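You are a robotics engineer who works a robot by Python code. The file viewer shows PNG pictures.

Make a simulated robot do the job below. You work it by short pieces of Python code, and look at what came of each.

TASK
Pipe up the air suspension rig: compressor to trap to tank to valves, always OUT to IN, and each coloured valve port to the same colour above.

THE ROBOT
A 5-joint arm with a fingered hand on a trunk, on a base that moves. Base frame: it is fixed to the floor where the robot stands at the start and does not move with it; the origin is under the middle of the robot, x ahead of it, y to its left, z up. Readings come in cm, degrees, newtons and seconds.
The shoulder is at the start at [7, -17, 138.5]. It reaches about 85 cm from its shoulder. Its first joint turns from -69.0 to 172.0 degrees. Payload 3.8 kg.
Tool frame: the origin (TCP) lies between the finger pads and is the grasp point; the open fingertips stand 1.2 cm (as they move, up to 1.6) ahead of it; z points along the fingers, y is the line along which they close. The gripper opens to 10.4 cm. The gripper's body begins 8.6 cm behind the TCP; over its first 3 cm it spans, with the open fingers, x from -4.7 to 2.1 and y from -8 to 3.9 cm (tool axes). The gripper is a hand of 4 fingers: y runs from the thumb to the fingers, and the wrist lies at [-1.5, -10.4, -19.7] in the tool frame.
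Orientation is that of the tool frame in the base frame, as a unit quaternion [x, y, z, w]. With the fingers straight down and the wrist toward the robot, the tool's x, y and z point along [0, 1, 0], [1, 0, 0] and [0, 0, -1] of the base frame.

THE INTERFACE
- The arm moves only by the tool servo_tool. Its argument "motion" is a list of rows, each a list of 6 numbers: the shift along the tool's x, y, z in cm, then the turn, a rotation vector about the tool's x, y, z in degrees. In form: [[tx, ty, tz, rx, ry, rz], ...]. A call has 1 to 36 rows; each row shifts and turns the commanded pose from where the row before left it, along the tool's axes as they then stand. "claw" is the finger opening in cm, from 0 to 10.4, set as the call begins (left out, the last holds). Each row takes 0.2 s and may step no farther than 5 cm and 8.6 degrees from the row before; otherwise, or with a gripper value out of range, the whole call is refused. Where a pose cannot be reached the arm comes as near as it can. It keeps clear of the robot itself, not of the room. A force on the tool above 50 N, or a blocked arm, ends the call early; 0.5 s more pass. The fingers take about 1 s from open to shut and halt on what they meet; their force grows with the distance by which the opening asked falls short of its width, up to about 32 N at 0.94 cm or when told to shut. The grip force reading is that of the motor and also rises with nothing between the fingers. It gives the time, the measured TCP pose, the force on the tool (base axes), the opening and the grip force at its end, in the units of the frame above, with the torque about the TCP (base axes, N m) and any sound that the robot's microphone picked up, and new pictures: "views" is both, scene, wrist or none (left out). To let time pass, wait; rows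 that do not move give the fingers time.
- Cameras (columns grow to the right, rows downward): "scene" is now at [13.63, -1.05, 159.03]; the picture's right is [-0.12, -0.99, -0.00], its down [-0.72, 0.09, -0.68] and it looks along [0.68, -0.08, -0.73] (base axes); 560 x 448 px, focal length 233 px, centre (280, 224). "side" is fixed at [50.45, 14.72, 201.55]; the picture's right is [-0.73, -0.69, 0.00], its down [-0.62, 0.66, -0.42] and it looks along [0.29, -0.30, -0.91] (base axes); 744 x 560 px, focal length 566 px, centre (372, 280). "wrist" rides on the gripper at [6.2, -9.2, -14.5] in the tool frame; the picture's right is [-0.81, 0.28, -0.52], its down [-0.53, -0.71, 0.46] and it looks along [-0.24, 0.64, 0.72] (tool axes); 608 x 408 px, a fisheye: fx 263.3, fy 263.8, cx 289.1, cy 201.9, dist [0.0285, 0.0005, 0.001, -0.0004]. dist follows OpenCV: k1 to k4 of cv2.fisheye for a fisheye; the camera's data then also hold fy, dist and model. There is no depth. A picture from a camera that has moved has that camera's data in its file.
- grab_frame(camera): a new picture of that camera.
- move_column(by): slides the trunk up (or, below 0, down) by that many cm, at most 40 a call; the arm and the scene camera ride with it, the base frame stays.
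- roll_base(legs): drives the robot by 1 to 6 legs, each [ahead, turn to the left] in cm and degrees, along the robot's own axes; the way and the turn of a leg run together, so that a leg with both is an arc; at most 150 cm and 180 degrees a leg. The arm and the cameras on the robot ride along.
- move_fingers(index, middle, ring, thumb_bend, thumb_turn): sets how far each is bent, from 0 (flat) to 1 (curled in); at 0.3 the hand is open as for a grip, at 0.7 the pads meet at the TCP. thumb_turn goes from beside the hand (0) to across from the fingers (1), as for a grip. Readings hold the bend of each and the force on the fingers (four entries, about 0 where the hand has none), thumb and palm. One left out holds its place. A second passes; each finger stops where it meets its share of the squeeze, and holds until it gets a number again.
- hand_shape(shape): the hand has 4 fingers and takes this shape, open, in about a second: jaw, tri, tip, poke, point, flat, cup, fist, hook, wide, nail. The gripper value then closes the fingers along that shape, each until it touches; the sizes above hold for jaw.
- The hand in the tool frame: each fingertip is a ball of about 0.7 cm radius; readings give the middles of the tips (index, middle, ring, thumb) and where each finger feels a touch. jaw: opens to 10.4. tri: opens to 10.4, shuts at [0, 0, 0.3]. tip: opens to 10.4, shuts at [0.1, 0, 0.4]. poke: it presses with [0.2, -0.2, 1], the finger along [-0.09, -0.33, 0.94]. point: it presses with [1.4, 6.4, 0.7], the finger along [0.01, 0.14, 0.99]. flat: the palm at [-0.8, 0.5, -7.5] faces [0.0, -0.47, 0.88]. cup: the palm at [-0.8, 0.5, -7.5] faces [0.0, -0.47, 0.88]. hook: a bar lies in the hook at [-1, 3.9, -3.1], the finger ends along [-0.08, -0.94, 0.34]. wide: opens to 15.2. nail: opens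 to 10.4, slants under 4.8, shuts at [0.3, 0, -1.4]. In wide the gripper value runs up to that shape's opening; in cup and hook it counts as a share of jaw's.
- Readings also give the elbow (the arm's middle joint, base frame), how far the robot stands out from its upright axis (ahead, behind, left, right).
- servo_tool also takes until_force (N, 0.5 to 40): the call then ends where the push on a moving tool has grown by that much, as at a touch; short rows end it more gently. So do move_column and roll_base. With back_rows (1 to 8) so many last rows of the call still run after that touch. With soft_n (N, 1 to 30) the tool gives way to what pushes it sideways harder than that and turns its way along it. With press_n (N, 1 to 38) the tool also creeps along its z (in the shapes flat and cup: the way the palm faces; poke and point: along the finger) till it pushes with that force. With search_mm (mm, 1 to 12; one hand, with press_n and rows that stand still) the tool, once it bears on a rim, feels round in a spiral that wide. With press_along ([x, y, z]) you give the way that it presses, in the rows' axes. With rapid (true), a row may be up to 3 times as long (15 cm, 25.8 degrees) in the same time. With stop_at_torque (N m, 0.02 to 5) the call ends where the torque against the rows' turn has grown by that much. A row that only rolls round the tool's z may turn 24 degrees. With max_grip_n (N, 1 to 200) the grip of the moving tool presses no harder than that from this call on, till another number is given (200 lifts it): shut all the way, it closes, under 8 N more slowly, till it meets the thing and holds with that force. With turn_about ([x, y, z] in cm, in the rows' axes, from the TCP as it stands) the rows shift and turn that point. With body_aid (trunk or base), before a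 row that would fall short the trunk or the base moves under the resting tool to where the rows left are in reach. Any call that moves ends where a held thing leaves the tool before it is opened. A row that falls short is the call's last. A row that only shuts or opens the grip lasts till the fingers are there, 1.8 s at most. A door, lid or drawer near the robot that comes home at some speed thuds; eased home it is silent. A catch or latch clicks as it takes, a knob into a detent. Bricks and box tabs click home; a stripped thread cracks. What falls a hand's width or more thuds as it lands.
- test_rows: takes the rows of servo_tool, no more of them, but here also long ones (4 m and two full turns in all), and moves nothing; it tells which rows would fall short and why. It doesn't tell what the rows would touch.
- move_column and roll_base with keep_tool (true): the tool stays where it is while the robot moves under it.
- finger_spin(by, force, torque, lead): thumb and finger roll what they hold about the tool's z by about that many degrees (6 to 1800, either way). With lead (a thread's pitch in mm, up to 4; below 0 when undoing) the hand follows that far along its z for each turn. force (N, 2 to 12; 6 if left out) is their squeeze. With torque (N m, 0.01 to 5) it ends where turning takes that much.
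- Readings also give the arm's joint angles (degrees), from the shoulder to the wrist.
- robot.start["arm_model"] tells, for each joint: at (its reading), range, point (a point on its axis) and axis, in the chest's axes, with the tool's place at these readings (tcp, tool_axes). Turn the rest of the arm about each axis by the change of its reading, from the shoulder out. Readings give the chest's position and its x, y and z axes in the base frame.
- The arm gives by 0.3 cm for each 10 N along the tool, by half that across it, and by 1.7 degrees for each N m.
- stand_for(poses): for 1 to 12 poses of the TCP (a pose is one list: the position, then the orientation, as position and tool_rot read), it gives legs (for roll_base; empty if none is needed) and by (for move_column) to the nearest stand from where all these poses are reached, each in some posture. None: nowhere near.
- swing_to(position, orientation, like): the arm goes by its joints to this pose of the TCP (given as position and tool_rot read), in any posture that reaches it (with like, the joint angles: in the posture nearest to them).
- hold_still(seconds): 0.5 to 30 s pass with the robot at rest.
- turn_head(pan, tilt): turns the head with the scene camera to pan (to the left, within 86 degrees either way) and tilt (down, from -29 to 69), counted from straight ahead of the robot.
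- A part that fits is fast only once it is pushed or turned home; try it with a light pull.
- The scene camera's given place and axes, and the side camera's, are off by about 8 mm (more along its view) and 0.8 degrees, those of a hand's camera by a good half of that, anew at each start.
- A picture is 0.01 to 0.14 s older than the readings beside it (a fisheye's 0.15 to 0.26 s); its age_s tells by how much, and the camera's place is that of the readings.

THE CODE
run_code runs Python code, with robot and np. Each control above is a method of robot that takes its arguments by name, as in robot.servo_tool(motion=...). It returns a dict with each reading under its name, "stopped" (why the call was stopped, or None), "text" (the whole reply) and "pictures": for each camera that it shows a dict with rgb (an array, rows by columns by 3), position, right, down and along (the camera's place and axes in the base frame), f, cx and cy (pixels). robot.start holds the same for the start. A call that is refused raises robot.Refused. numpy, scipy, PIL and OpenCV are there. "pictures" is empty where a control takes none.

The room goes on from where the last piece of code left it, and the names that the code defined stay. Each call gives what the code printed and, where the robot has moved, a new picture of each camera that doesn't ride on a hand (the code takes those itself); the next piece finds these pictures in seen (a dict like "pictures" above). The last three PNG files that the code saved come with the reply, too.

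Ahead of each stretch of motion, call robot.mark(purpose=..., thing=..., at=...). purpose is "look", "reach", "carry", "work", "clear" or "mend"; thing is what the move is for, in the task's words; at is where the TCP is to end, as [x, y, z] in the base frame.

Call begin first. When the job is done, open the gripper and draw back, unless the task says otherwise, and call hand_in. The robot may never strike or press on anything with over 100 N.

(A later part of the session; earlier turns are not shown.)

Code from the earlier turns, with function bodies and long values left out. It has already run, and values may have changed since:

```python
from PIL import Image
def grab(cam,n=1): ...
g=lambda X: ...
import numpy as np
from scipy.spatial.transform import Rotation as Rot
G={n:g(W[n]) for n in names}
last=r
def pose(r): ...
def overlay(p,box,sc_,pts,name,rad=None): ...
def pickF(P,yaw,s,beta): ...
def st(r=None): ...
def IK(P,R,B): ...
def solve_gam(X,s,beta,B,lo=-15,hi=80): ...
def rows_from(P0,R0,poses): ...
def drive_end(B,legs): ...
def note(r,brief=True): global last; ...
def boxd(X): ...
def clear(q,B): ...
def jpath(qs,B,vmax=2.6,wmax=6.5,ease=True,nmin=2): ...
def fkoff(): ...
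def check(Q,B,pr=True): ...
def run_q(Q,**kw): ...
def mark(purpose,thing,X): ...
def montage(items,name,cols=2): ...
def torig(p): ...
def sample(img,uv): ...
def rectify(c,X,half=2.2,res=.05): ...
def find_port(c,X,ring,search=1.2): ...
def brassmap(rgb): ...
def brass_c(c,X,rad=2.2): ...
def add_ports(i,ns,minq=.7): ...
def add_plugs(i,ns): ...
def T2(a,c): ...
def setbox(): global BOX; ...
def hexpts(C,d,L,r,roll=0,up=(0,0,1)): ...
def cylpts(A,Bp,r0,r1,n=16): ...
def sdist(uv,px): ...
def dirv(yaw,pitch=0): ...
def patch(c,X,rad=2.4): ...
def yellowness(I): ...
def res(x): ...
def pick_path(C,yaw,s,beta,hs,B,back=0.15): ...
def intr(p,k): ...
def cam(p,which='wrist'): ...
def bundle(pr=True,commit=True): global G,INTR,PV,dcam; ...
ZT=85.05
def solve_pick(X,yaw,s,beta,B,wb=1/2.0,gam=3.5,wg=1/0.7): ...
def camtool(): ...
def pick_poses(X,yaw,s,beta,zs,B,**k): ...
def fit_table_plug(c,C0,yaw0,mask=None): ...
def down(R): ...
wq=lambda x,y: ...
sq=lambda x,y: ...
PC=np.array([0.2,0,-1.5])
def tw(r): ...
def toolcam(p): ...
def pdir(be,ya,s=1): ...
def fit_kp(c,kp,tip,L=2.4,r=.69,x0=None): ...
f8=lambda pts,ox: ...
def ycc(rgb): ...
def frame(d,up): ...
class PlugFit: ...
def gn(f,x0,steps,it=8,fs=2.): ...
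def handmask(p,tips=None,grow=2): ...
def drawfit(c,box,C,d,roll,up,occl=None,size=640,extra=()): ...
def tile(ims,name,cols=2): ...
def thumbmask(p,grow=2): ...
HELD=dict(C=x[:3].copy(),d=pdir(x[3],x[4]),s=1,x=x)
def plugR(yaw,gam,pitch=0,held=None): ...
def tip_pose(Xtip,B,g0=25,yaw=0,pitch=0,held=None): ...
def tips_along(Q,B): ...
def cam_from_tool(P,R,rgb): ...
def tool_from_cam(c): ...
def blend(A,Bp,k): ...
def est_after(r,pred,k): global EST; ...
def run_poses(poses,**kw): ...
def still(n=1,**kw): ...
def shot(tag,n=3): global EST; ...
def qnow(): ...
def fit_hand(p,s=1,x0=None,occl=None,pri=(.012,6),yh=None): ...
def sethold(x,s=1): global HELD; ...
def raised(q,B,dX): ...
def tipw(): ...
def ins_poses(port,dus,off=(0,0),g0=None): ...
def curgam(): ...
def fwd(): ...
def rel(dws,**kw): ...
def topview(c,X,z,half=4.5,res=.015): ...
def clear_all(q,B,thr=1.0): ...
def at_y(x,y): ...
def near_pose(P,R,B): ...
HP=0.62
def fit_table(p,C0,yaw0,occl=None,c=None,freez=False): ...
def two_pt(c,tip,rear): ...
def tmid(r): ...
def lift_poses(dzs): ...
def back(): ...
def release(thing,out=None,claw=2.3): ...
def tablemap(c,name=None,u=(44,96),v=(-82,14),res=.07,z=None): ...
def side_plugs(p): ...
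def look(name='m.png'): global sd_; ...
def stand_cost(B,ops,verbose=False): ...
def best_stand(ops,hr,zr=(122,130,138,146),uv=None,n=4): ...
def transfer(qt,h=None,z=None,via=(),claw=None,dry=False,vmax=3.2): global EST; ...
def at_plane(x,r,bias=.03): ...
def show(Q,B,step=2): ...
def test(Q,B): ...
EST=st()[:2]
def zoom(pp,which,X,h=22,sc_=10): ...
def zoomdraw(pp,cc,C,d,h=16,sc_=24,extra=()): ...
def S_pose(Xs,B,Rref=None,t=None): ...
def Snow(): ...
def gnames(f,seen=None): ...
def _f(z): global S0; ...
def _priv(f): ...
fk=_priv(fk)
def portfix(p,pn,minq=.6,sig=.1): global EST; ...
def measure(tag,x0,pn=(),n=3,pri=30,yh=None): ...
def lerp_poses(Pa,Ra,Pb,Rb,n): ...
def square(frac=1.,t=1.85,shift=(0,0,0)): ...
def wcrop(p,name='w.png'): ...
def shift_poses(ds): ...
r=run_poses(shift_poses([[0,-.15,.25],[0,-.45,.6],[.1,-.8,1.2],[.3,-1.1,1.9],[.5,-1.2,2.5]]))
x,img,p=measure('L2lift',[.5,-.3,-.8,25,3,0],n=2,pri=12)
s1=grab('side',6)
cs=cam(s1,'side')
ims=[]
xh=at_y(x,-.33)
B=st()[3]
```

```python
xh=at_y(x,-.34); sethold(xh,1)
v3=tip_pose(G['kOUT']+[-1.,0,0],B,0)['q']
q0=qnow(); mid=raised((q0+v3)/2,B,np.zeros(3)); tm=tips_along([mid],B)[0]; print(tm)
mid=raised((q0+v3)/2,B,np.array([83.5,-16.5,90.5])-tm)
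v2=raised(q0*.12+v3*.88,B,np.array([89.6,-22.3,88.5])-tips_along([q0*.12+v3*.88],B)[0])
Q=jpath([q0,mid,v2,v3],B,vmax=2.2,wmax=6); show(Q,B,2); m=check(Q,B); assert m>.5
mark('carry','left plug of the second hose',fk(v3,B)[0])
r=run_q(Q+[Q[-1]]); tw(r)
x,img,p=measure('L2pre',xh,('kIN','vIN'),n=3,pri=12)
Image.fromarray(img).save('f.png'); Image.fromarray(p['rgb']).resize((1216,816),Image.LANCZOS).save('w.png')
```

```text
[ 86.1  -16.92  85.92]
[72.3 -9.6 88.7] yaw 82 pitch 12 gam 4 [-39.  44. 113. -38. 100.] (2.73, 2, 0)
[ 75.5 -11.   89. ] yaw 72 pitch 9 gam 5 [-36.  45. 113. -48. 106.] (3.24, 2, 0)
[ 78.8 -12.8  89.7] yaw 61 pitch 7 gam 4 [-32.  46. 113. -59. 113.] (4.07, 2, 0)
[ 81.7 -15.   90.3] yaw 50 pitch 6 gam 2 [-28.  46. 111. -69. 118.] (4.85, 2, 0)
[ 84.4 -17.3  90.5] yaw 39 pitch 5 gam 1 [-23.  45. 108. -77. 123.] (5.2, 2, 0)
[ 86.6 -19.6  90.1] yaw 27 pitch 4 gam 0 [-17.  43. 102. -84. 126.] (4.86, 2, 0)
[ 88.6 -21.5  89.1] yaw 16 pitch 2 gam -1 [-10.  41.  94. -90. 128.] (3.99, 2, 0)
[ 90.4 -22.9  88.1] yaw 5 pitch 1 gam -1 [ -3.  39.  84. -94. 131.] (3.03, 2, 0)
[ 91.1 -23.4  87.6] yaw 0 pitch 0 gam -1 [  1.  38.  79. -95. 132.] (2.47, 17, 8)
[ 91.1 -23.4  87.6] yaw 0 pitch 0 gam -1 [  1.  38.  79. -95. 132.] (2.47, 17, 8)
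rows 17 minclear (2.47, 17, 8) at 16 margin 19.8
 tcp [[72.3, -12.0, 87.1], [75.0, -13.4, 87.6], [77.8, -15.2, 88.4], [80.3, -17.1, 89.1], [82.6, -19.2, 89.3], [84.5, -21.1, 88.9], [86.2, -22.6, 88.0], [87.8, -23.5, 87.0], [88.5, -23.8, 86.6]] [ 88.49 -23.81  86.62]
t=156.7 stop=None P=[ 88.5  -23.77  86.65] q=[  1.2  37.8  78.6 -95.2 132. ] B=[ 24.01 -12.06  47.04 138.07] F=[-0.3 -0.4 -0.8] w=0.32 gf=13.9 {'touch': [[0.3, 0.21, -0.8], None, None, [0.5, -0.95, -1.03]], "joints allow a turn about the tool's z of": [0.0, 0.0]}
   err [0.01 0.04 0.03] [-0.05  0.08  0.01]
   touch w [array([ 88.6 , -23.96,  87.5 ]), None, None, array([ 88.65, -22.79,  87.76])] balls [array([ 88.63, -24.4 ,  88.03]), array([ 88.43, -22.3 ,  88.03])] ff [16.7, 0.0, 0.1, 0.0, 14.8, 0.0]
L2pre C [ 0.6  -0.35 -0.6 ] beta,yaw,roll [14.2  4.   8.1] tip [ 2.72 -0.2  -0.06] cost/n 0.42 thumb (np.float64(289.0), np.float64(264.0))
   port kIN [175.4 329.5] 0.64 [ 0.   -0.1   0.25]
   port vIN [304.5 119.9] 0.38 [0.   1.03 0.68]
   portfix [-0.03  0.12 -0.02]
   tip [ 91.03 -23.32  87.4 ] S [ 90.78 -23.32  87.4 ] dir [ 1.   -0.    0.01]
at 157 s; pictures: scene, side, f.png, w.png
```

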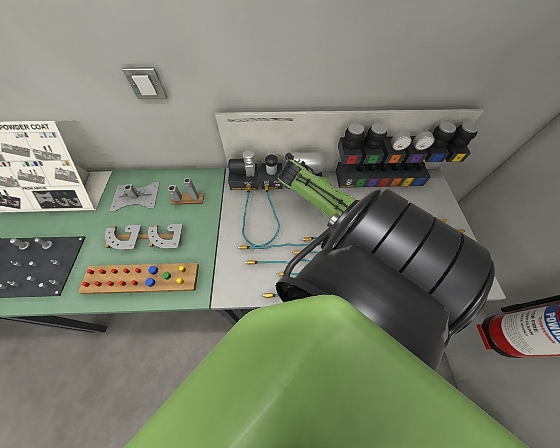

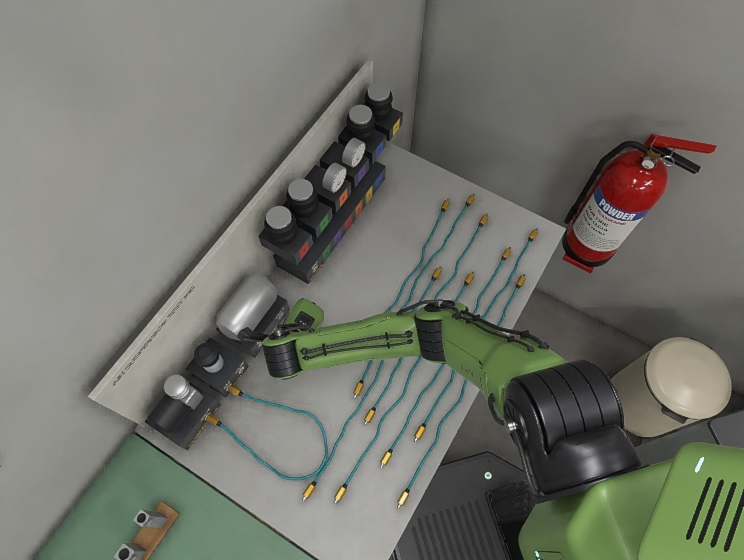

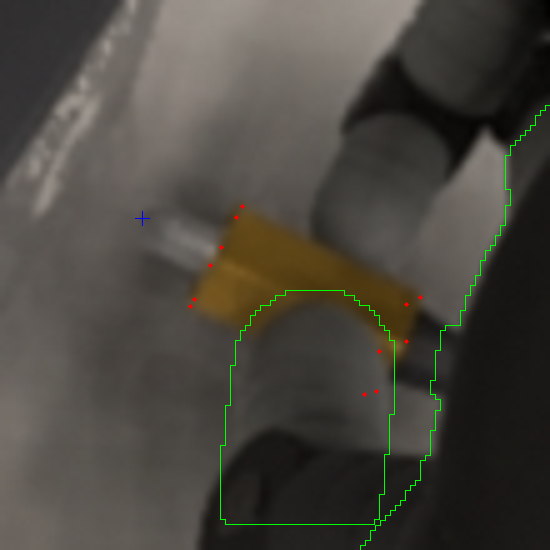

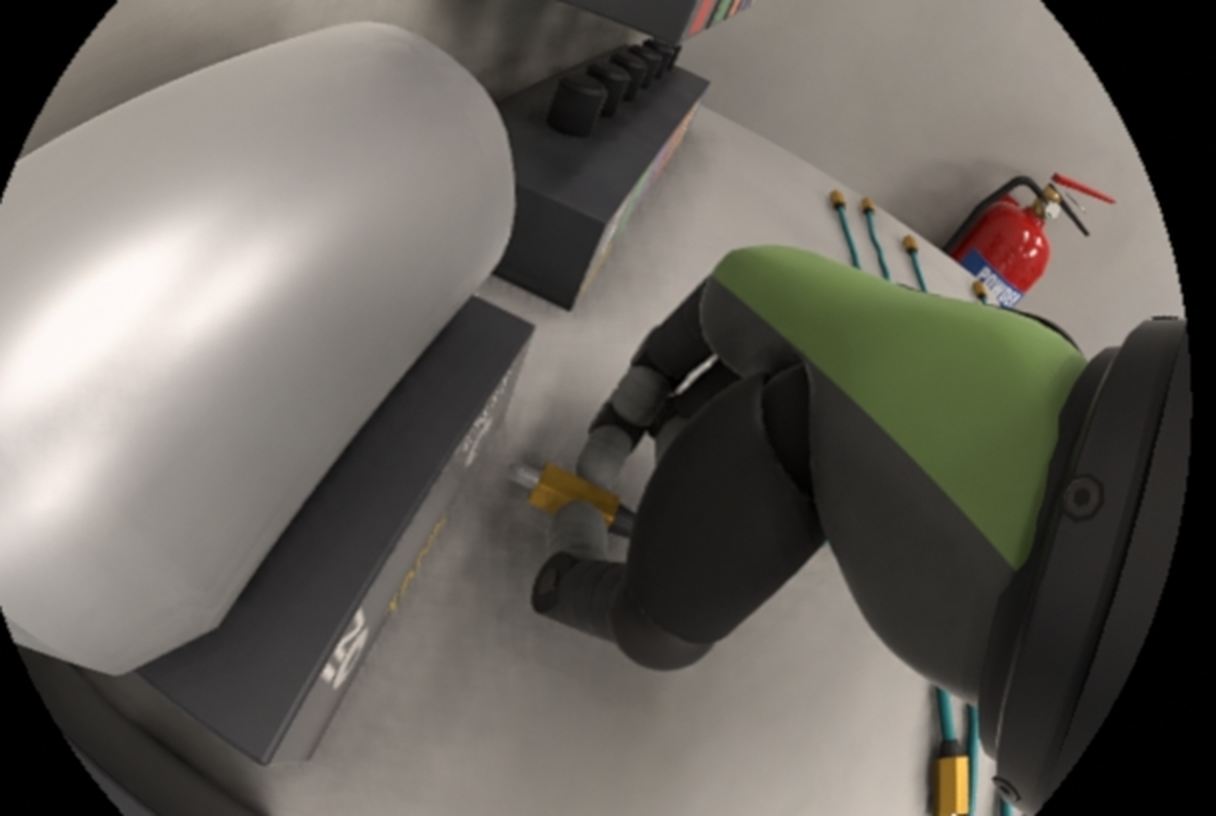

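```python
EST=(EST[0]-np.array([-.03,.12,-.02]),EST[1])
c=cam_from_tool(*EST,p['rgb']); print('cam',c['position'],'tool by cam',tool_from_cam(cam(p))[0],'EST',EST[0])
pts=[G['kOUT']+[0,.85*np.cos(a),.85*np.sin(a)] for a in np.linspace(0,2*np.pi,16,endpoint=False)]+[G['kOUT']]
pts+=[G['kIN']+[0,.85*np.cos(a),.85*np.sin(a)] for a in np.linspace(0,2*np.pi,16,endpoint=False)]+[G['kIN']]
c2=dict(c); c2['rgb']=np.clip(c['rgb']*1.6,0,255).astype(np.uint8)
overlay(c2,(205,165,295,255),10,pts,'f.png'); overlay(c2,(130,290,220,380),10,pts,'w.png')
```

```text
cam [ 90.13 -15.12 100.94] tool by cam [ 88.46 -23.87  86.69] EST [ 88.48 -23.82  86.66]
at 157 s; pictures: f.png, w.png
```

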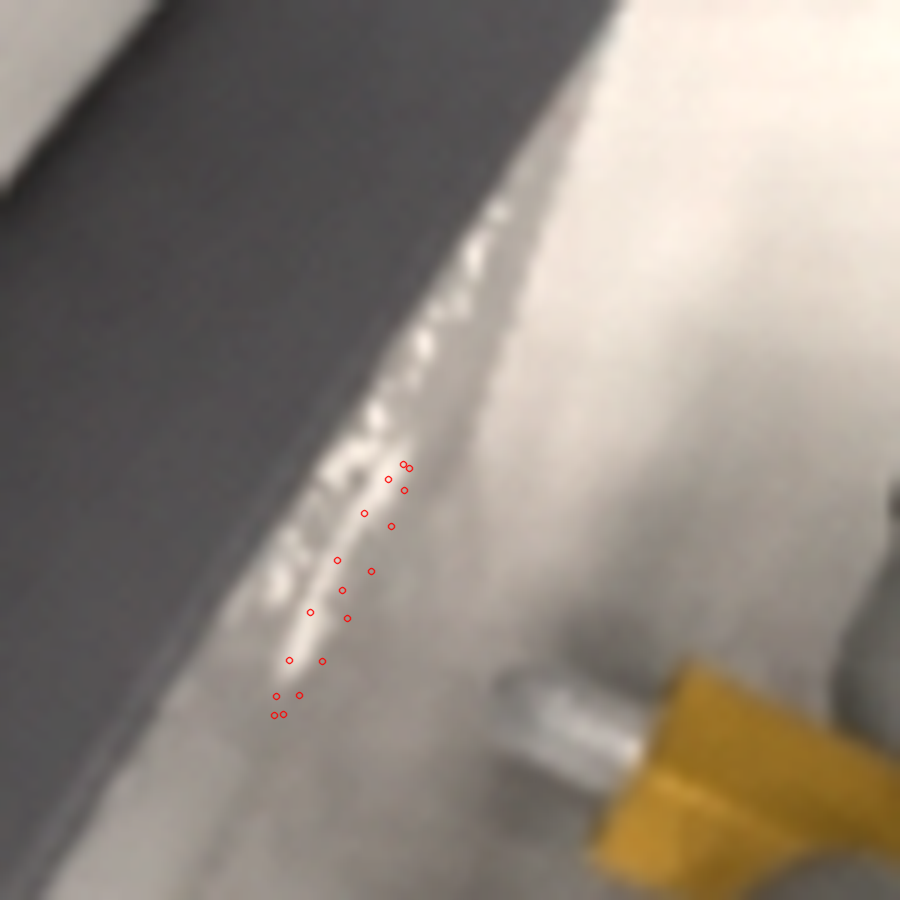

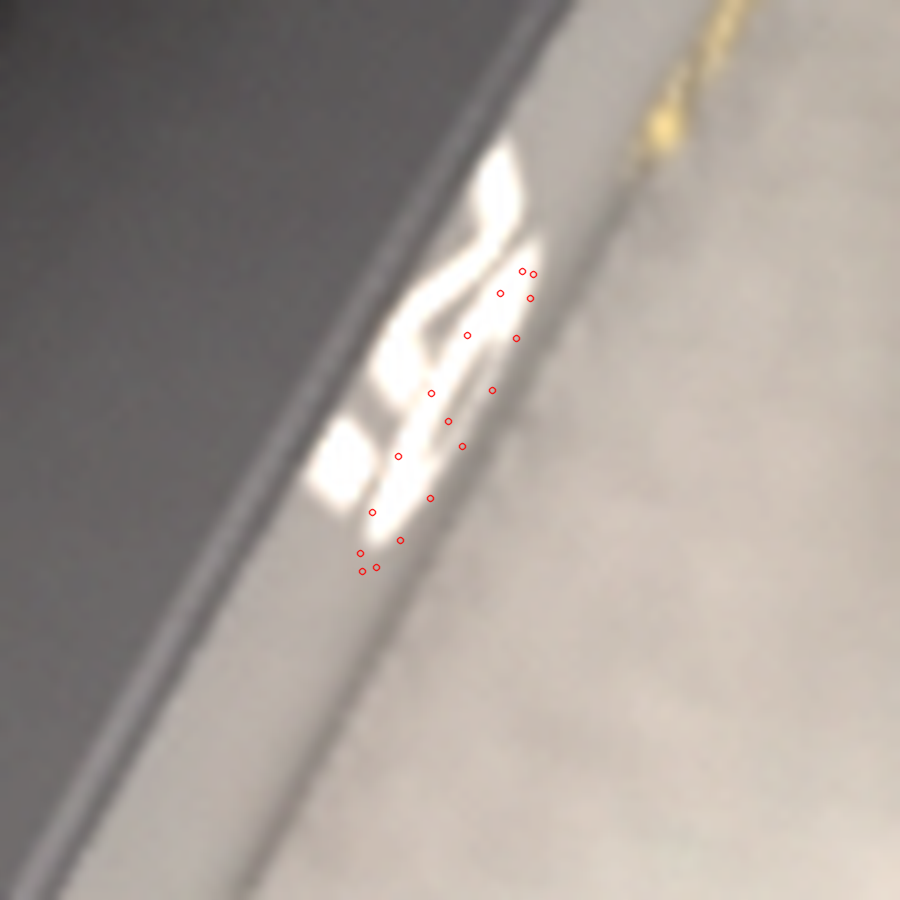

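```python
EST=(EST[0]+np.array([0,.14,-.06]),EST[1]); print(tipw())
def feed(port,off=(0,0),last_du=.4):
    du0=tipw()[0]-G[port][0]
    dus=[d for d in (du0+.25,du0+.5) if d<-.45]+list(np.arange(max(-.4,du0+.1),last_du,.13))
    os_=ins_poses(port,dus,off); B=st()[3]
    print('   feed rot',np.degrees(Rot.from_matrix(os_[0]['R']@EST[1].T).as_rotvec()).round(1),'clear',clear(os_[-1]['q'],B))
    assert np.degrees(Rot.from_matrix(os_[0]['R']@EST[1].T).magnitude())<6
    r=run_poses([(o['P'],o['R']) for o in os_],until_force=2); tw(r); print('   tip',tipw()-G[port]); return r
mark('work','plug into tank OUT',EST[0]+[2,0,0])
r=feed('kOUT')
r=still(4,press_n=5,press_along=fwd()); tw(r)
x,img,p=measure('L2in',x,(),n=2,pri=12); print(tipw()-G['kOUT'])
Image.fromarray(np.clip(img*1.5,0,255).astype(np.uint8)).save('f.png')
```

```text
[ 91.06 -23.3   87.36]
   feed rot [-0.4  0.7  0.1] clear (1.41, 2, 7)
t=158.9 stop=stopped in row 9: the force on the tool changed by as much as was asked; the commanded pose now lies on the row's line, as far along as the tool got P=[ 89.77 -24.09  86.8 ] q=[  3.5  38.1  75.5 -94.3 130.1] B=[ 24.02 -12.05  47.04 138.07] F=[-1.  -0.5  0.1] w=0.32 gf=18.7 {'touch': [[0.21, 0.23, -0.8], None, None, [0.54, -1.16, -1.03]], "joints allow a turn about the tool's z of": [0.0, 0.0], 'stopped in row 9': "the force on the tool changed by as much as was asked; the commanded pose now lies on the row's line, as far along as the tool got"}
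   err [-0.14 -0.28 -0.08] [-0.18 -0.07  0.09]
   touch w [array([ 89.79, -24.31,  87.63]), None, None, array([ 89.96, -22.9 ,  87.91])] balls [array([ 89.92, -24.72,  88.18]), array([ 89.71, -22.62,  88.17])] ff [20.2, 0.0, 0.0, 0.0, 18.9, 0.0]
   tip [ 0.24 -0.27 -0.08]
t=160.1 stop=None P=[ 89.85 -24.1   86.74] q=[  4.1  38.   74.6 -94.1 129.7] B=[ 23.95 -12.04  47.04 138.06] F=[-1.5 -0.9 -1.5] w=0.35 gf=32.2 {'mean force': [-1.62, -2.16, -1.31], 'touch': [[0.4, 0.16, -0.81], None, None, [0.6, -1.1, -0.91]], "joints allow a turn about the tool's z of": [0.0, 0.0]}
   touch w [array([ 90.05, -24.23,  87.63]), None, None, array([ 90.14, -22.96,  87.75])] balls [array([ 90.  , -24.73,  88.12]), array([ 89.76, -22.58,  88.09])] ff [30.2, 0.1, 0.0, 0.0, 26.8, 0.0]
L2in C [ 0.64 -0.44 -0.74] beta,yaw,roll [14.8  4.2 -4.6] tip [ 2.75 -0.28 -0.18] cost/n 0.34 thumb (np.float64(289.0), np.float64(264.0))
   tip [ 92.39 -23.64  87.59] S [ 92.14 -23.64  87.59] dir [ 1.   -0.01 -0.01]
[ 0.27 -0.22 -0.02]
at 160 s; pictures: scene, side, f.png
```

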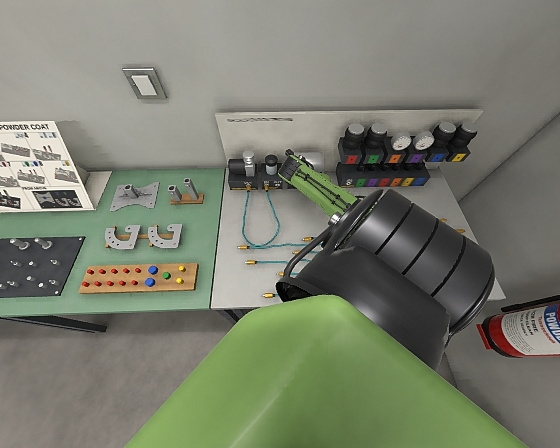

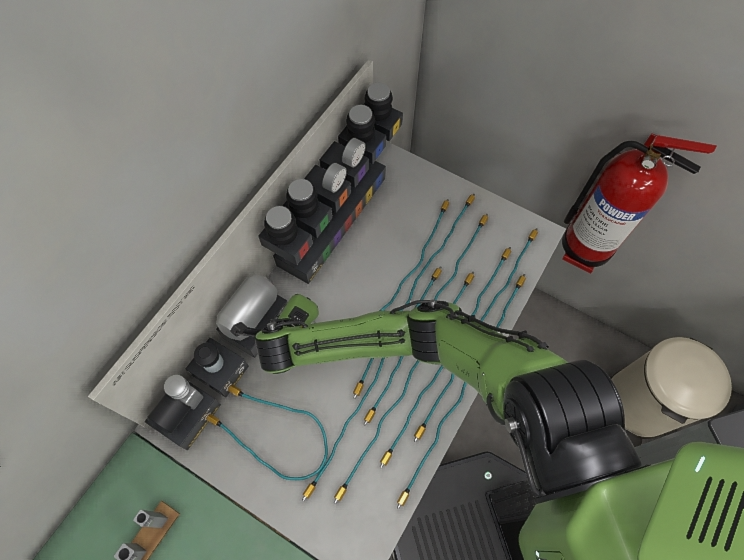

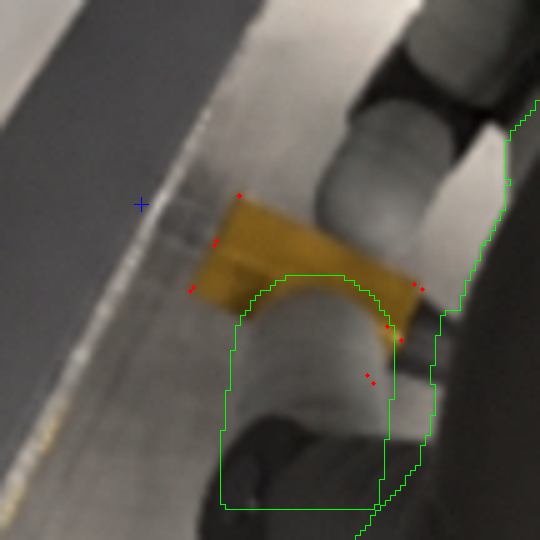

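```python
def home(n=17,shift=(0,0,0),rows=9):
    r=rel([np.array(shift)/2]*2+[[0,0,0]]*(rows-2),press_n=n,press_along=fwd()); tw(r); return r
def pull():
    u0=EST[0][0]; r=still(7,press_n=4,press_along=back()); print('   pull: moved',round(st()[0][0]-u0,2),'F',g(r.get('mean force',r['force'])).round(1)); return r
r=home(15,(0,-.05,-.03),8)
x,img,p=measure('L2home',x,(),n=2,pri=12); print(tipw()-G['kOUT'])
if r.get('heard'): pull()
Image.fromarray(np.clip(img*1.5,0,255).astype(np.uint8)).save('f.png')
```

```text
t=162.1 stop=None P=[ 90.64 -24.02  86.72] q=[  5.6  38.1  72.2 -92.9 128.7] B=[ 24.02 -12.17  47.04 138.  ] F=[-9.3 -1.5 -1.4] w=0.37 gf=32.1 {'mean force': [-9.3, -3.25, -1.62], 'touch': [[0.13, 0.22, -0.89], None, None, [0.46, -1.14, -1.08]], "joints allow a turn about the tool's z of": [0.0, 0.0]}
   touch w [array([ 90.57, -24.23,  87.62]), None, None, array([ 90.75, -22.85,  87.86])] balls [array([ 90.8 , -24.65,  88.1 ]), array([ 90.48, -22.56,  88.02])] ff [33.9, 0.0, 0.0, 0.1, 30.1, 0.0]
L2home C [ 0.47 -0.44 -0.78] beta,yaw,roll [15.7  3.1 -5.2] tip [ 2.57 -0.32 -0.19] cost/n 0.2 thumb (np.float64(291.0), np.float64(265.0))
   tip [ 93.04 -23.52  87.5 ] S [ 92.79 -23.53  87.51] dir [ 1.    0.01 -0.03]
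[ 0.92 -0.1  -0.11]
at 162 s; pictures: scene, side, f.png
```

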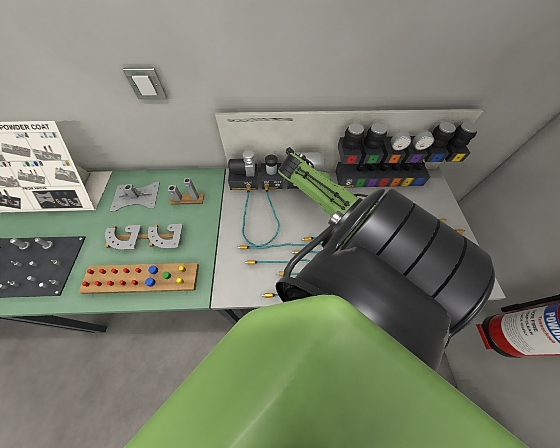

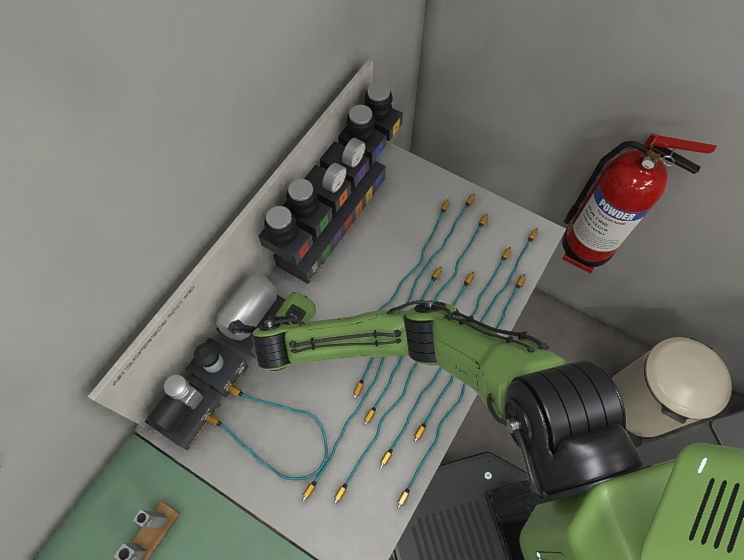

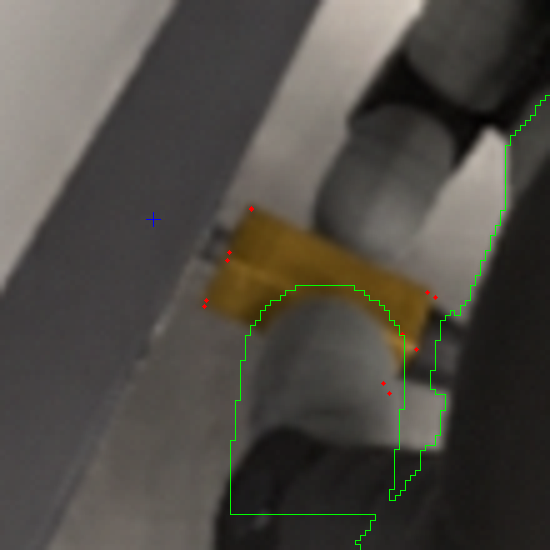

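```python
r=home(17,(0,-.04,-.02),6)
x,img,p=measure('L2home2',x,(),n=2,pri=12); print(tipw()-G['kOUT'])
if r.get('heard'): pull()
Image.fromarray(np.clip(img*1.5,0,255).astype(np.uint8)).save('f.png')
```

```text
t=163.5 stop=None P=[ 90.78 -24.04  86.73] q=[  6.2  38.1  71.2 -92.3 128.2] B=[ 23.66 -12.07  47.05 137.96] F=[-16.6   1.3  -3.8] w=0.33 gf=32.1 {'mean force': [-14.26, -2.49, -3.55], 'touch': [[0.24, 0.21, -0.81], None, None, [0.41, -1.19, -1.0]], "joints allow a turn about the tool's z of": [0.0, 0.0], 'heard': 'snap'}
   touch w [array([ 90.84, -24.24,  87.58]), None, None, array([ 90.86, -22.83,  87.78])] balls [array([ 90.95, -24.67,  88.11]), array([ 90.63, -22.58,  88.04])] ff [32.3, 0.1, 0.0, 0.0, 31.5, 0.0]
L2home2 C [ 0.43 -0.43 -0.75] beta,yaw,roll [15.2  3.3 -4.5] tip [ 2.54 -0.3  -0.17] cost/n 0.28 thumb (np.float64(291.0), np.float64(265.0))
   tip [ 93.13 -23.6   87.51] S [ 92.88 -23.6   87.51] dir [ 1.    0.01 -0.02]
[ 1.   -0.17 -0.1 ]
t=165.2 stop=None P=[ 90.62 -24.07  86.53] q=[  5.1  38.1  73.  -93.2 129. ] B=[ 24.27 -12.11  47.04 137.95] F=[ 2.9 -1.2 -3.1] w=0.34 gf=31.7 {'mean force': [2.63, -0.81, -3.29], 'touch': [[0.46, 0.19, -0.82], None, None, [0.61, -1.08, -1.01]], "joints allow a turn about the tool's z of": [0.0, 0.0]}
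   pull: moved -0.1 F [ 2.4 -1.3 -3.3]
at 165 s; pictures: scene, side, f.png
```

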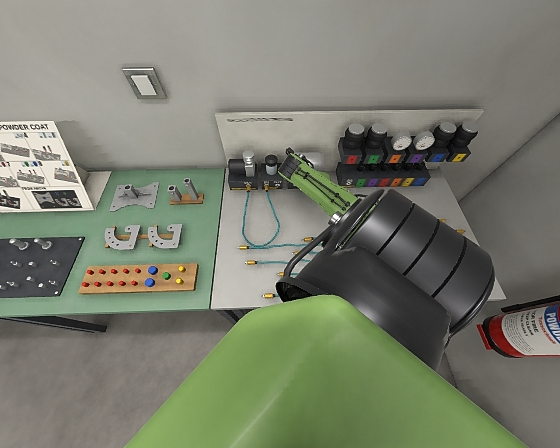

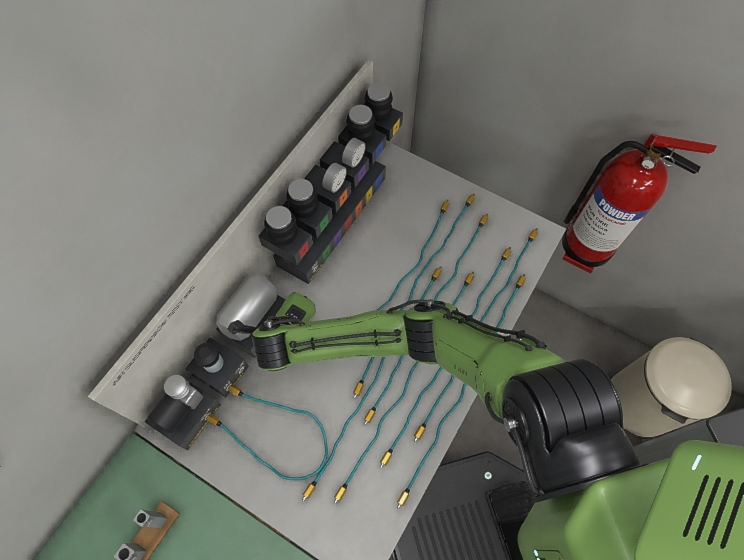

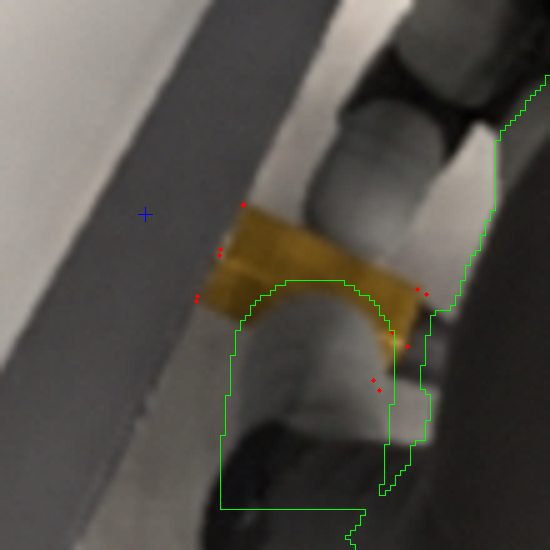

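```python
look(); B=st()[3]
for X,yw in (((69.8,-19.8,0),100),((72,-19.6,0),92),((69.8,-19.8,3),100)):
    o=solve_pick(np.array([X[0],X[1],ZT+.85+X[2]]),yw,1,26,B,gam=2); print(o['x'].round(1),o['q'].round(0),clear(o['q'],B))
```

```text
[([91.46, 1.6], 1.0, 86), ([91.45, -5.5], 4.0, 85), ([75.72, -67.63], 96.0, 50), ([71.32, -72.53], 92.0, 50), ([69.74, -19.27], 101.0, 81), ([68.7, -50.86], 94.0, 57), ([67.26, 2.51], 89.0, 98), ([66.03, -69.1], 93.0, 52), ([64.84, -15.79], 91.0, 82), ([61.86, -0.28], 92.0, 92), ([61.81, -53.67], 89.0, 61), ([57.73, -10.52], 88.0, 87), ([57.48, -63.81], 87.0, 57), ([54.56, -18.28], 90.0, 88), ([54.35, -71.6], 88.0, 53), ([51.64, -59.2], 92.0, 60), ([51.15, -5.97], 97.0, 48)]
[10.1  1.1  0.2] [-51.  55. 101.  -6.  92.] (0.18, 2, 0)
[11.1  1.6 -1.8] [-48.  54. 102. -14.  96.] (0.15, 2, 0)
[ -0.    4.3 -14.7] [-53.  61. 117. -39.  99.] (3.02, 2, 0)
at 165 s; pictures: m.png
```

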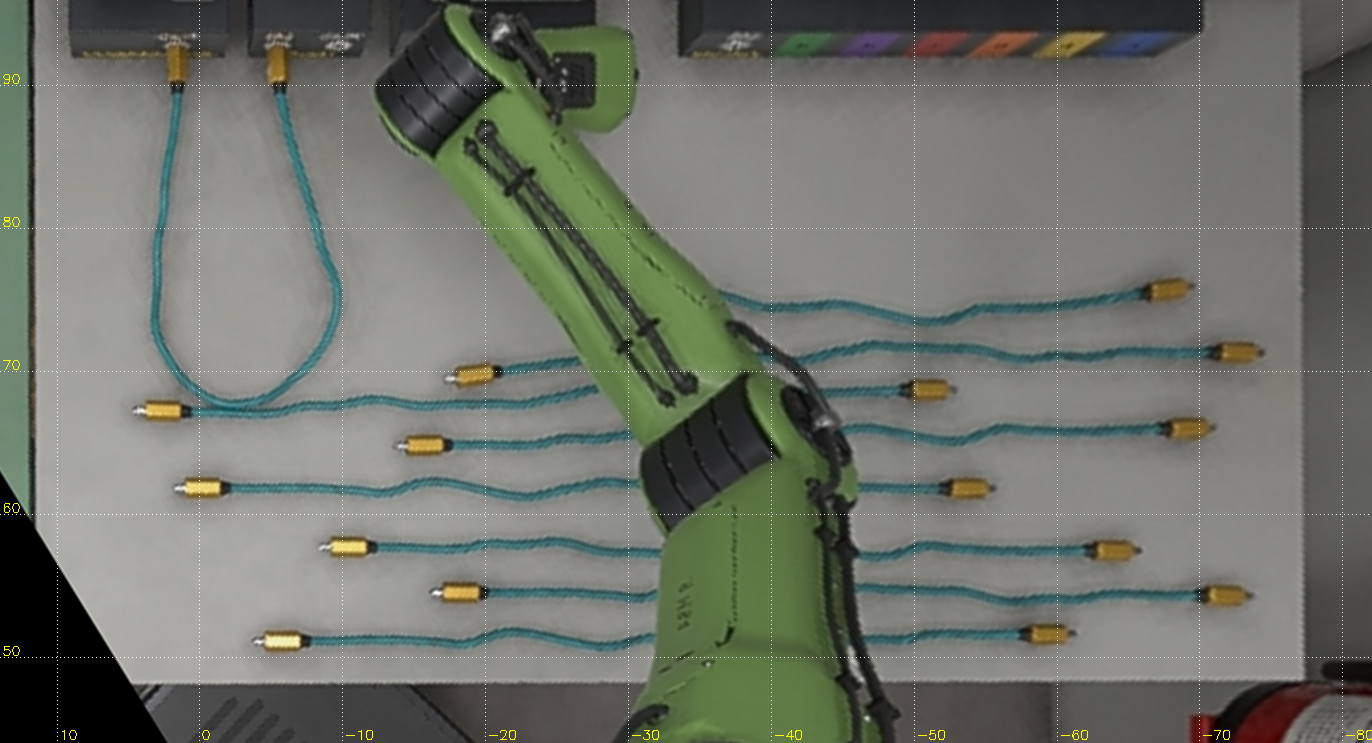

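```python
ops=[('pick',(72,-19.6),94,1,24),('pick',(70,-19.8),98,1,24),('ins','tOUT',1,15,16,32)]
res_=best_stand(ops,range(30,52,2),(138,143,148),n=8); print(res_)
for _,h,z in res_[:3]+[r_ for r_ in best_stand(ops,range(30,52,2),(138,),n=2)]:
    print(h,z); stand_cost((B[0],B[1],h,z),ops,True)
```

```text
[(0.2, 48, 148), (0.4, 44, 143), (0.5, 42, 138), (0.8, 46, 148), (1.0, 46, 143), (2.9, 50, 148), (4.2, 44, 148), (4.7, 42, 143)]
48 148
  pick [ 72.  -19.6] True [1.3 0.1 0.2] [-34.  33.  79.  -7.  80.] (0.31, 2, 0)
  pick [ 70.  -19.8] True [0.2 0.  0. ] [-36.  33.  81.  -5.  77.] (0.32, 2, 0)
  ins tOUT 18.8 [ 20.  24.  47. -71. 136.] []
44 143
  pick [ 72.  -19.6] True [-1.  -0.1 -0.1] [-37.  38.  94. -17.  83.] (0.32, 2, 0)
  pick [ 70.  -19.8] True [-1.6 -0.2 -0.1] [-40.  38.  95. -15.  81.] (0.33, 2, 0)
  ins tOUT 20.0 [ 19.  23.  61. -82. 133.] []
42 138
  pick [ 72.  -19.6] True [-0.3 -0.   0. ] [-41.  46. 105. -24.  89.] (0.32, 2, 0)
  pick [ 70.  -19.8] True [ 0.2  0.  -0. ] [-44.  46. 106. -21.  87.] (0.32, 2, 0)
  ins tOUT 19.9 [ 19.  23.  71. -92. 131.] []
42 138
  pick [ 72.  -19.6] True [-0.3 -0.   0. ] [-41.  46. 105. -24.  89.] (0.32, 2, 0)
  pick [ 70.  -19.8] True [ 0.2  0.  -0. ] [-44.  46. 106. -21.  87.] (0.32, 2, 0)
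  ins tOUT 19.9 [ 19.  23.  71. -92. 131.] []
40 138
  pick [ 72.  -19.6] True [-4.3 -0.5  0.3] [-38.  42. 106. -28.  87.] (0.35, 2, 0)
  pick [ 70.  -19.8] True [-4.1 -0.5  0.1] [-41.  43. 107. -25.  85.] (0.34, 2, 0)
  ins tOUT 21.9 [ 21.  21.  71. -91. 130.] []
at 165 s; pictures: none, as the robot has not moved
```

```python
def turn(h):
    global EST
    B=st()[3]; dh=h-B[2]; q=qnow(); m=min(clear(q,B+[0,0,dh*t,0]) for t in np.linspace(0,1,12)); print('base',round(dh,1),m); assert m[0]>.8
    r=note(robot.roll_base(legs=[[0,float(dh)]])); EST=st()[:2]; return r
def land():
    r=still(3,press_n=3,press_along=down(EST[1])); tw(r); print('   torque',g(r['wrist_torque'])); return r
def pickq(X,dz,yaw,s,beta,gam,B=None):
    B=st()[3] if B is None else B
    o=solve_pick(np.array([X[0],X[1],ZT+.85+dz]),yaw,s,beta,B,gam=gam); print('   pickq',np.round(X,1),dz,o['ok'],o['x'].round(1),o['q'].round(0)); return o['q']
r=release('plug in tank OUT',out=np.array([-3.5,0,4.2]))
mark('reach','left plug of the third hose',[72.2,-19,ZT])
r=turn(42); B=st()[3]
qs=[pickq((70.0,-19.85),3.,97,1,24,2),pickq((70.1,-19.8),.75,97,1,24,2),pickq((71.5,-19.7),.45,95,1,24,2),pickq((72.75,-19.6),.35,93,1,24,2),pickq((72.3,-19.6),.1,93,1,24,2)]
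q0=qnow(); mid=(q0+qs[0])/2; zc=(fk(mid,B)[0]+fk(mid,B)[1]@PC)[2]; mid=raised(mid,B,np.array([0,0,max(0,91.5-zc)]))
Qa=jpath([q0,mid,qs[0]],B,vmax=2.6,wmax=7); check(Qa,B)
Qb=jpath(qs,B,vmax=.9,wmax=3); check(Qb,B)
```

```text
t=167.0 stop=None P=[ 90.41 -24.02  86.76] q=[  5.1  38.1  72.9 -93.2 129. ] B=[ 24.15 -11.97  47.04 138.12] F=[-0.2  0.2 -0.5] w=2.4 gf=0.1 {'mean force': [0.35, 0.06, -0.44], "joints allow a turn about the tool's z of": [0.0, 0.0]}
rows 7 minclear (0.94, 2, 7) at 0 margin 10.1
 tcp [[90.4, -24.0, 86.9], [90.2, -24.1, 87.8], [89.6, -24.1, 88.7], [88.8, -24.1, 89.5], [88.0, -24.1, 90.2], [87.4, -24.2, 90.5], [87.2, -24.2, 90.7]] [ 87.16 -24.16  90.74]
t=168.9 stop=None P=[ 86.9  -24.23  91.  ] q=[  -2.3   40.6   89.8 -105.4  132.8] B=[ 24.15 -11.96  47.04 138.12] F=[ 0.7 -0.5  0.5] w=2.39 gf=0.0 {"joints allow a turn about the tool's z of": [0.0, 0.0]}
   err [-0.26 -0.07  0.26] [-0.11 -0.34  0.18]
base -5.0 (4.82, 2, 7)
t=170.0 stop=None P=[ 85.69 -29.57  91.03] q=[  -2.2   40.6   89.7 -105.3  132.8] B=[ 24.1  -11.9   42.07 138.1 ] F=[0.  0.  1.4] w=2.39 gf=0.0 
   pickq [ 70.  -19.8] 3.0 True [ 3.9  0.8 -1.4] [-49.  56. 111. -23.  95.]
   pickq [ 70.1 -19.8] 0.75 True [-0.6 -0.1  0.1] [-45.  48. 107. -23.  91.]
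   pickq [ 71.5 -19.7] 0.45 True [-2.2 -0.3  0.4] [-43.  47. 106. -25.  92.]
   pickq [ 72.8 -19.6] 0.35 True [-3.2 -0.5  0.6] [-41.  46. 105. -26.  93.]
   pickq [ 72.3 -19.6] 0.1 True [-2.7 -0.4  0.5] [-41.  46. 105. -26.  93.]
rows 17 minclear (3.19, 2, 0) at 15 margin 11.9
 tcp [[85.9, -29.8, 91.0], [86.5, -30.2, 91.0], [86.3, -29.4, 90.9], [85.2, -27.8, 90.4], [83.0, -25.8, 89.6], [80.1, -23.7, 88.7], [76.3, -21.8, 87.8], [72.0, -20.1, 87.4], [69.9, -19.5, 87.4]] [ 69.86 -19.48  87.44]
rows 9 minclear (0.36, 2, 0) at 8 margin 17.7
 tcp [[69.8, -19.5, 87.1], [69.8, -19.5, 86.5], [69.8, -19.5, 85.7], [70.2, -19.3, 85.0], [71.0, -19.3, 84.9], [71.9, -19.2, 84.9], [72.6, -19.2, 84.9], [72.5, -19.2, 84.7], [72.3, -19.2, 84.6]] [ 72.26 -19.16  84.55]
at 170 s; pictures: scene, side
```

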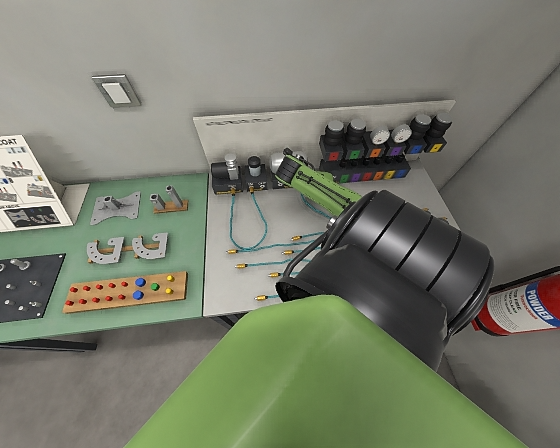

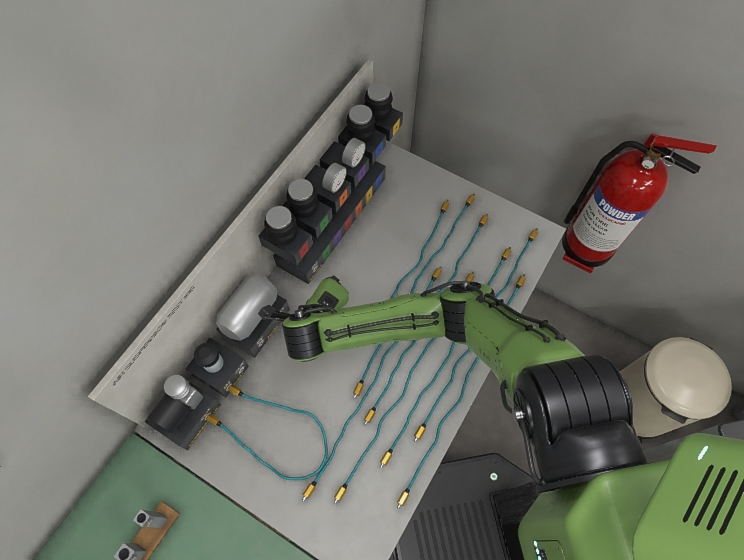

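```python
def pinch(q,B): P,R=fk(q,B)[:2]; return P+R@PC
def cvia(qa,qb,B,n=5,bulge=(0,0,0)):
    """joint vectors between qa and qb whose pinch runs on a straight line plus a sine bulge"""
    Xa,Xb=pinch(qa,B),pinch(qb,B); out=[]
    for t in np.arange(1,n+1)/(n+1):
        q=qa+(qb-qa)*t; out.append(raised(q,B,Xa+(Xb-Xa)*t+np.array(bulge)*np.sin(np.pi*t)-pinch(q,B)))
    return out
from scipy.interpolate import PchipInterpolator
def vpath(qs,B,vs,wmax=7):
    """rows along qs; vs = speed (cm a row) at each of them"""
    qs=np.array(qs,float); fs=[fk(q,B)[:2] for q in qs]
    s=np.r_[0,np.cumsum([np.linalg.norm(a[0]-c[0])+.25*np.degrees(Rot.from_matrix(a[1].T@c[1]).magnitude())+1e-3 for a,c in zip(fs[:-1],fs[1:])])]
    f=PchipInterpolator(s,qs); tt=np.linspace(0,s[-1],240); Qd=f(tt); v=np.interp(tt,s,vs); F=[fk(q,B)[:2] for q in Qd]
    dt=[max(np.linalg.norm(F[i][0]-F[i+1][0])/v[i],np.degrees(Rot.from_matrix(F[i][1].T@F[i+1][1]).magnitude())/min(wmax,1.5+2.6*v[i]),np.abs(Qd[i]-Qd[i+1]).max()/9,1e-6) for i in range(len(tt)-1)]
    T=np.r_[0,np.cumsum(dt)]; n=int(np.ceil(T[-1]))
    return list(f(np.interp(np.arange(1,n+1)/n*T[-1],T,tt)))
q0=qnow(); via=cvia(q0,qs[0],B,4,(0,0,1.2))
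Q=vpath([q0]+via+qs,B,[1,2.8,3,3,2.6,1.4,.9,.8,.6,.35]); m=check(Q,B); print(np.array([pinch(q,B) for q in Q]).round(1).tolist()); assert m>.2
r=run_q(Q); r=land()
p=shot('L3down',2); wcrop(p)
C,yw,img=fit_table(p,[72.1,-19.1,ZT+HP],93,occl=thumbmask(p))
```

```text
rows 23 minclear (0.36, 2, 0) at 22 margin 11.5
 tcp [[85.1, -29.1, 91.1], [82.0, -27.2, 91.0], [78.9, -25.2, 90.6], [75.8, -23.3, 89.8], [72.5, -20.9, 88.7], [69.8, -19.4, 87.5], [70.6, -19.3, 85.0], [72.7, -19.2, 84.8]] [ 72.26 -19.16  84.55]
[[84.8, -29.0, 92.6], [84.0, -28.5, 92.6], [82.9, -27.8, 92.6], [81.8, -27.2, 92.5], [80.8, -26.5, 92.4], [79.8, -25.9, 92.3], [78.7, -25.3, 92.1], [77.7, -24.6, 92.0], [76.7, -23.9, 91.7], [75.7, -23.5, 91.3], [74.8, -23.1, 90.9], [73.8, -22.4, 90.5], [72.6, -21.2, 90.2], [71.4, -20.1, 90.0], [70.4, -19.3, 89.7], [70.0, -19.8, 88.9], [69.9, -20.2, 87.8], [69.9, -19.9, 86.8], [70.7, -19.7, 86.5], [71.5, -19.7, 86.4], [72.2, -19.7, 86.3], [72.7, -19.6, 86.2], [72.3, -19.6, 86.0]]
t=175.7 stop=None P=[ 72.01 -19.11  84.35] q=[-40.6  45.3 105.  -26.6  92.1] B=[ 24.1  -12.07  42.1  138.18] F=[ 0.8 -1.   2.6] w=2.39 gf=0.1 {"joints allow a turn about the tool's z of": [0.0, -10.0]}
   err [-0.24  0.06 -0.2 ] [-0.14  0.14 -0.21]
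t=176.4 stop=None P=[ 71.97 -19.07  84.45] q=[-40.7  45.3 105.1 -26.6  92. ] B=[ 24.09 -12.07  42.09 138.18] F=[ 1.  -0.6  2.3] w=2.33 gf=0.1 {'mean force': [0.86, -0.43, 2.05], 'touch': [[-0.27, 2.19, -0.85], None, None, None], "joints allow a turn about the tool's z of": [0.0, -10.0]}
   touch w [array([ 74.18, -19.65,  85.04]), None, None, None] balls [array([ 73.98, -19.33,  85.76]), array([ 70.13, -19.48,  85.96])] ff [0.3, 0.1, 0.0, 0.1, 0.0, 0.0]
   torque [0.   0.06 0.06]
table plug [ 71.72 -19.07  85.67] yaw 86.7  cost/n 0.83
at 176 s; pictures: scene, side, w.png
```

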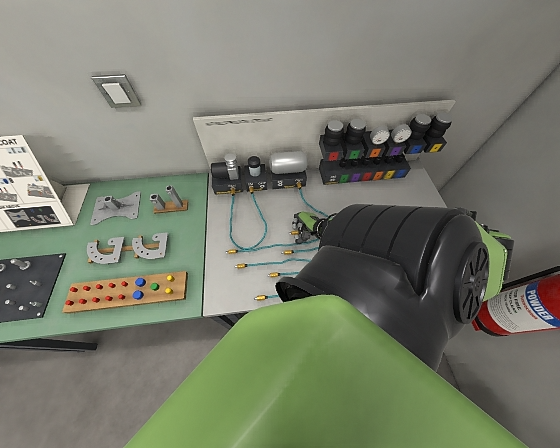

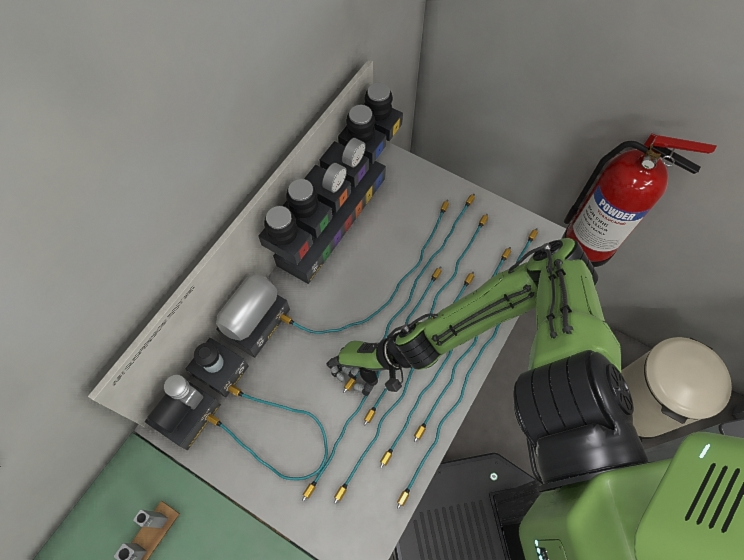

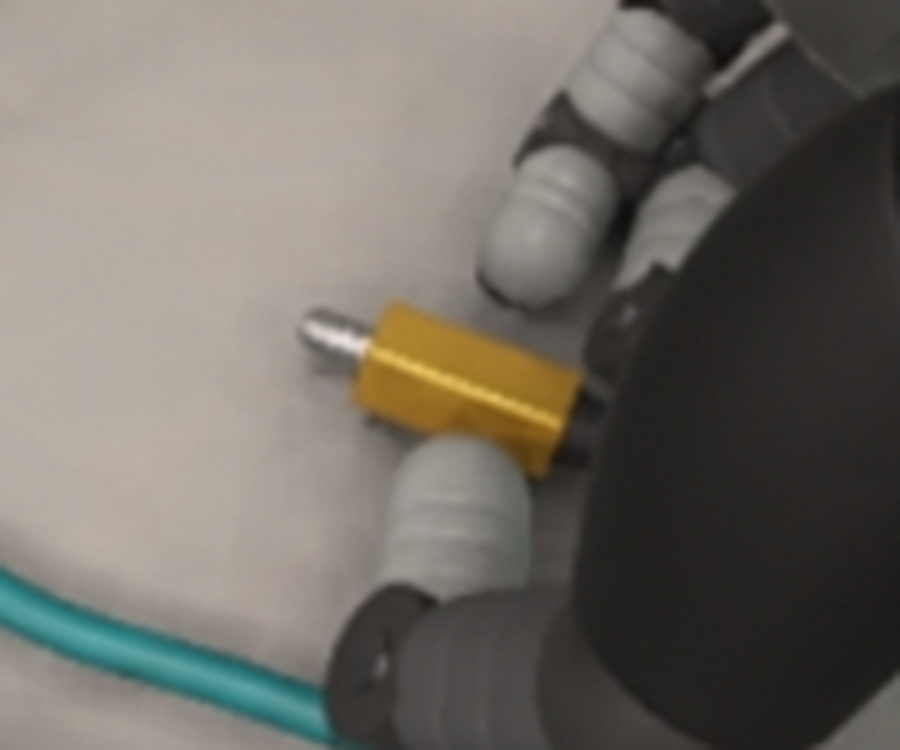

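```python
def shut():
    r=still(7,claw=0,max_grip_n=200,press_n=3,press_along=down(EST[1])); tw(r); t=r.get('touch')
    assert r['grasp_force']>20 and t[0] is not None and t[3] is not None and t[0][1]-t[3][1]>1.05; return r
r=shut()
mark('carry','left plug of the third hose',G['tOUT']+[-3.5,0,-.8])
r=run_poses(shift_poses([[0,0,.25],[0,0,.6],[.1,0,1.2],[.3,0,1.9],[.6,.1,2.5]])); tw(r)
x,img,p=measure('L3lift',[.4,-.1,-.8,16,3,0],n=2,pri=12)
Image.fromarray(img).save('f.png')
```

```text
t=178.8 stop=None P=[ 71.99 -19.03  84.45] q=[-40.6  45.4 105.2 -26.8  92.2] B=[ 23.94 -12.    42.1  138.13] F=[-0.6 -0.4  4.1] w=0.63 gf=31.4 {'mean force': [-1.06, -0.98, 4.29], 'touch': [[0.57, 0.49, -1.02], None, None, [0.4, -0.87, -1.12]], "joints allow a turn about the tool's z of": [0.0, -20.0]}
   touch w [array([ 72.51, -18.93,  85.6 ]), None, None, array([ 71.15, -19.13,  85.66])] balls [array([ 72.89, -19.25,  85.86]), array([ 70.81, -19.4 ,  85.93])] ff [29.2, 0.2, 0.0, 0.0, 29.6, 0.0]
t=180.5 stop=None P=[ 72.47 -18.99  86.97] q=[-43.3  51.8 109.6 -29.3  98.8] B=[ 24.02 -12.11  42.09 137.95] F=[ 0.5 -0.5  0.1] w=0.57 gf=14.0 {'touch': [[0.33, 0.47, -1.0], None, None, [0.34, -0.77, -1.14]], "joints allow a turn about the tool's z of": [0.0, 0.0]}
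   err [-0.11 -0.05  0.02] [0.4  0.27 0.2 ]
   touch w [array([ 72.98, -19.1 ,  88.  ]), None, None, array([ 71.75, -19.16,  88.18])] balls [array([ 73.43, -19.2 ,  88.31]), array([ 71.17, -19.48,  88.47])] ff [14.9, 0.0, 0.1, 0.0, 13.8, 0.0]
L3lift C [ 0.41 -0.1  -0.84] beta,yaw,roll [18.7 -0.3  1.3] tip [ 2.49 -0.11 -0.13] cost/n 1.04 thumb (np.float64(294.0), np.float64(263.0))
   tip [ 72.47 -16.73  88.13] S [ 72.47 -16.98  88.11] dir [-0.01  1.    0.1 ]
at 181 s; pictures: scene, side, f.png
```

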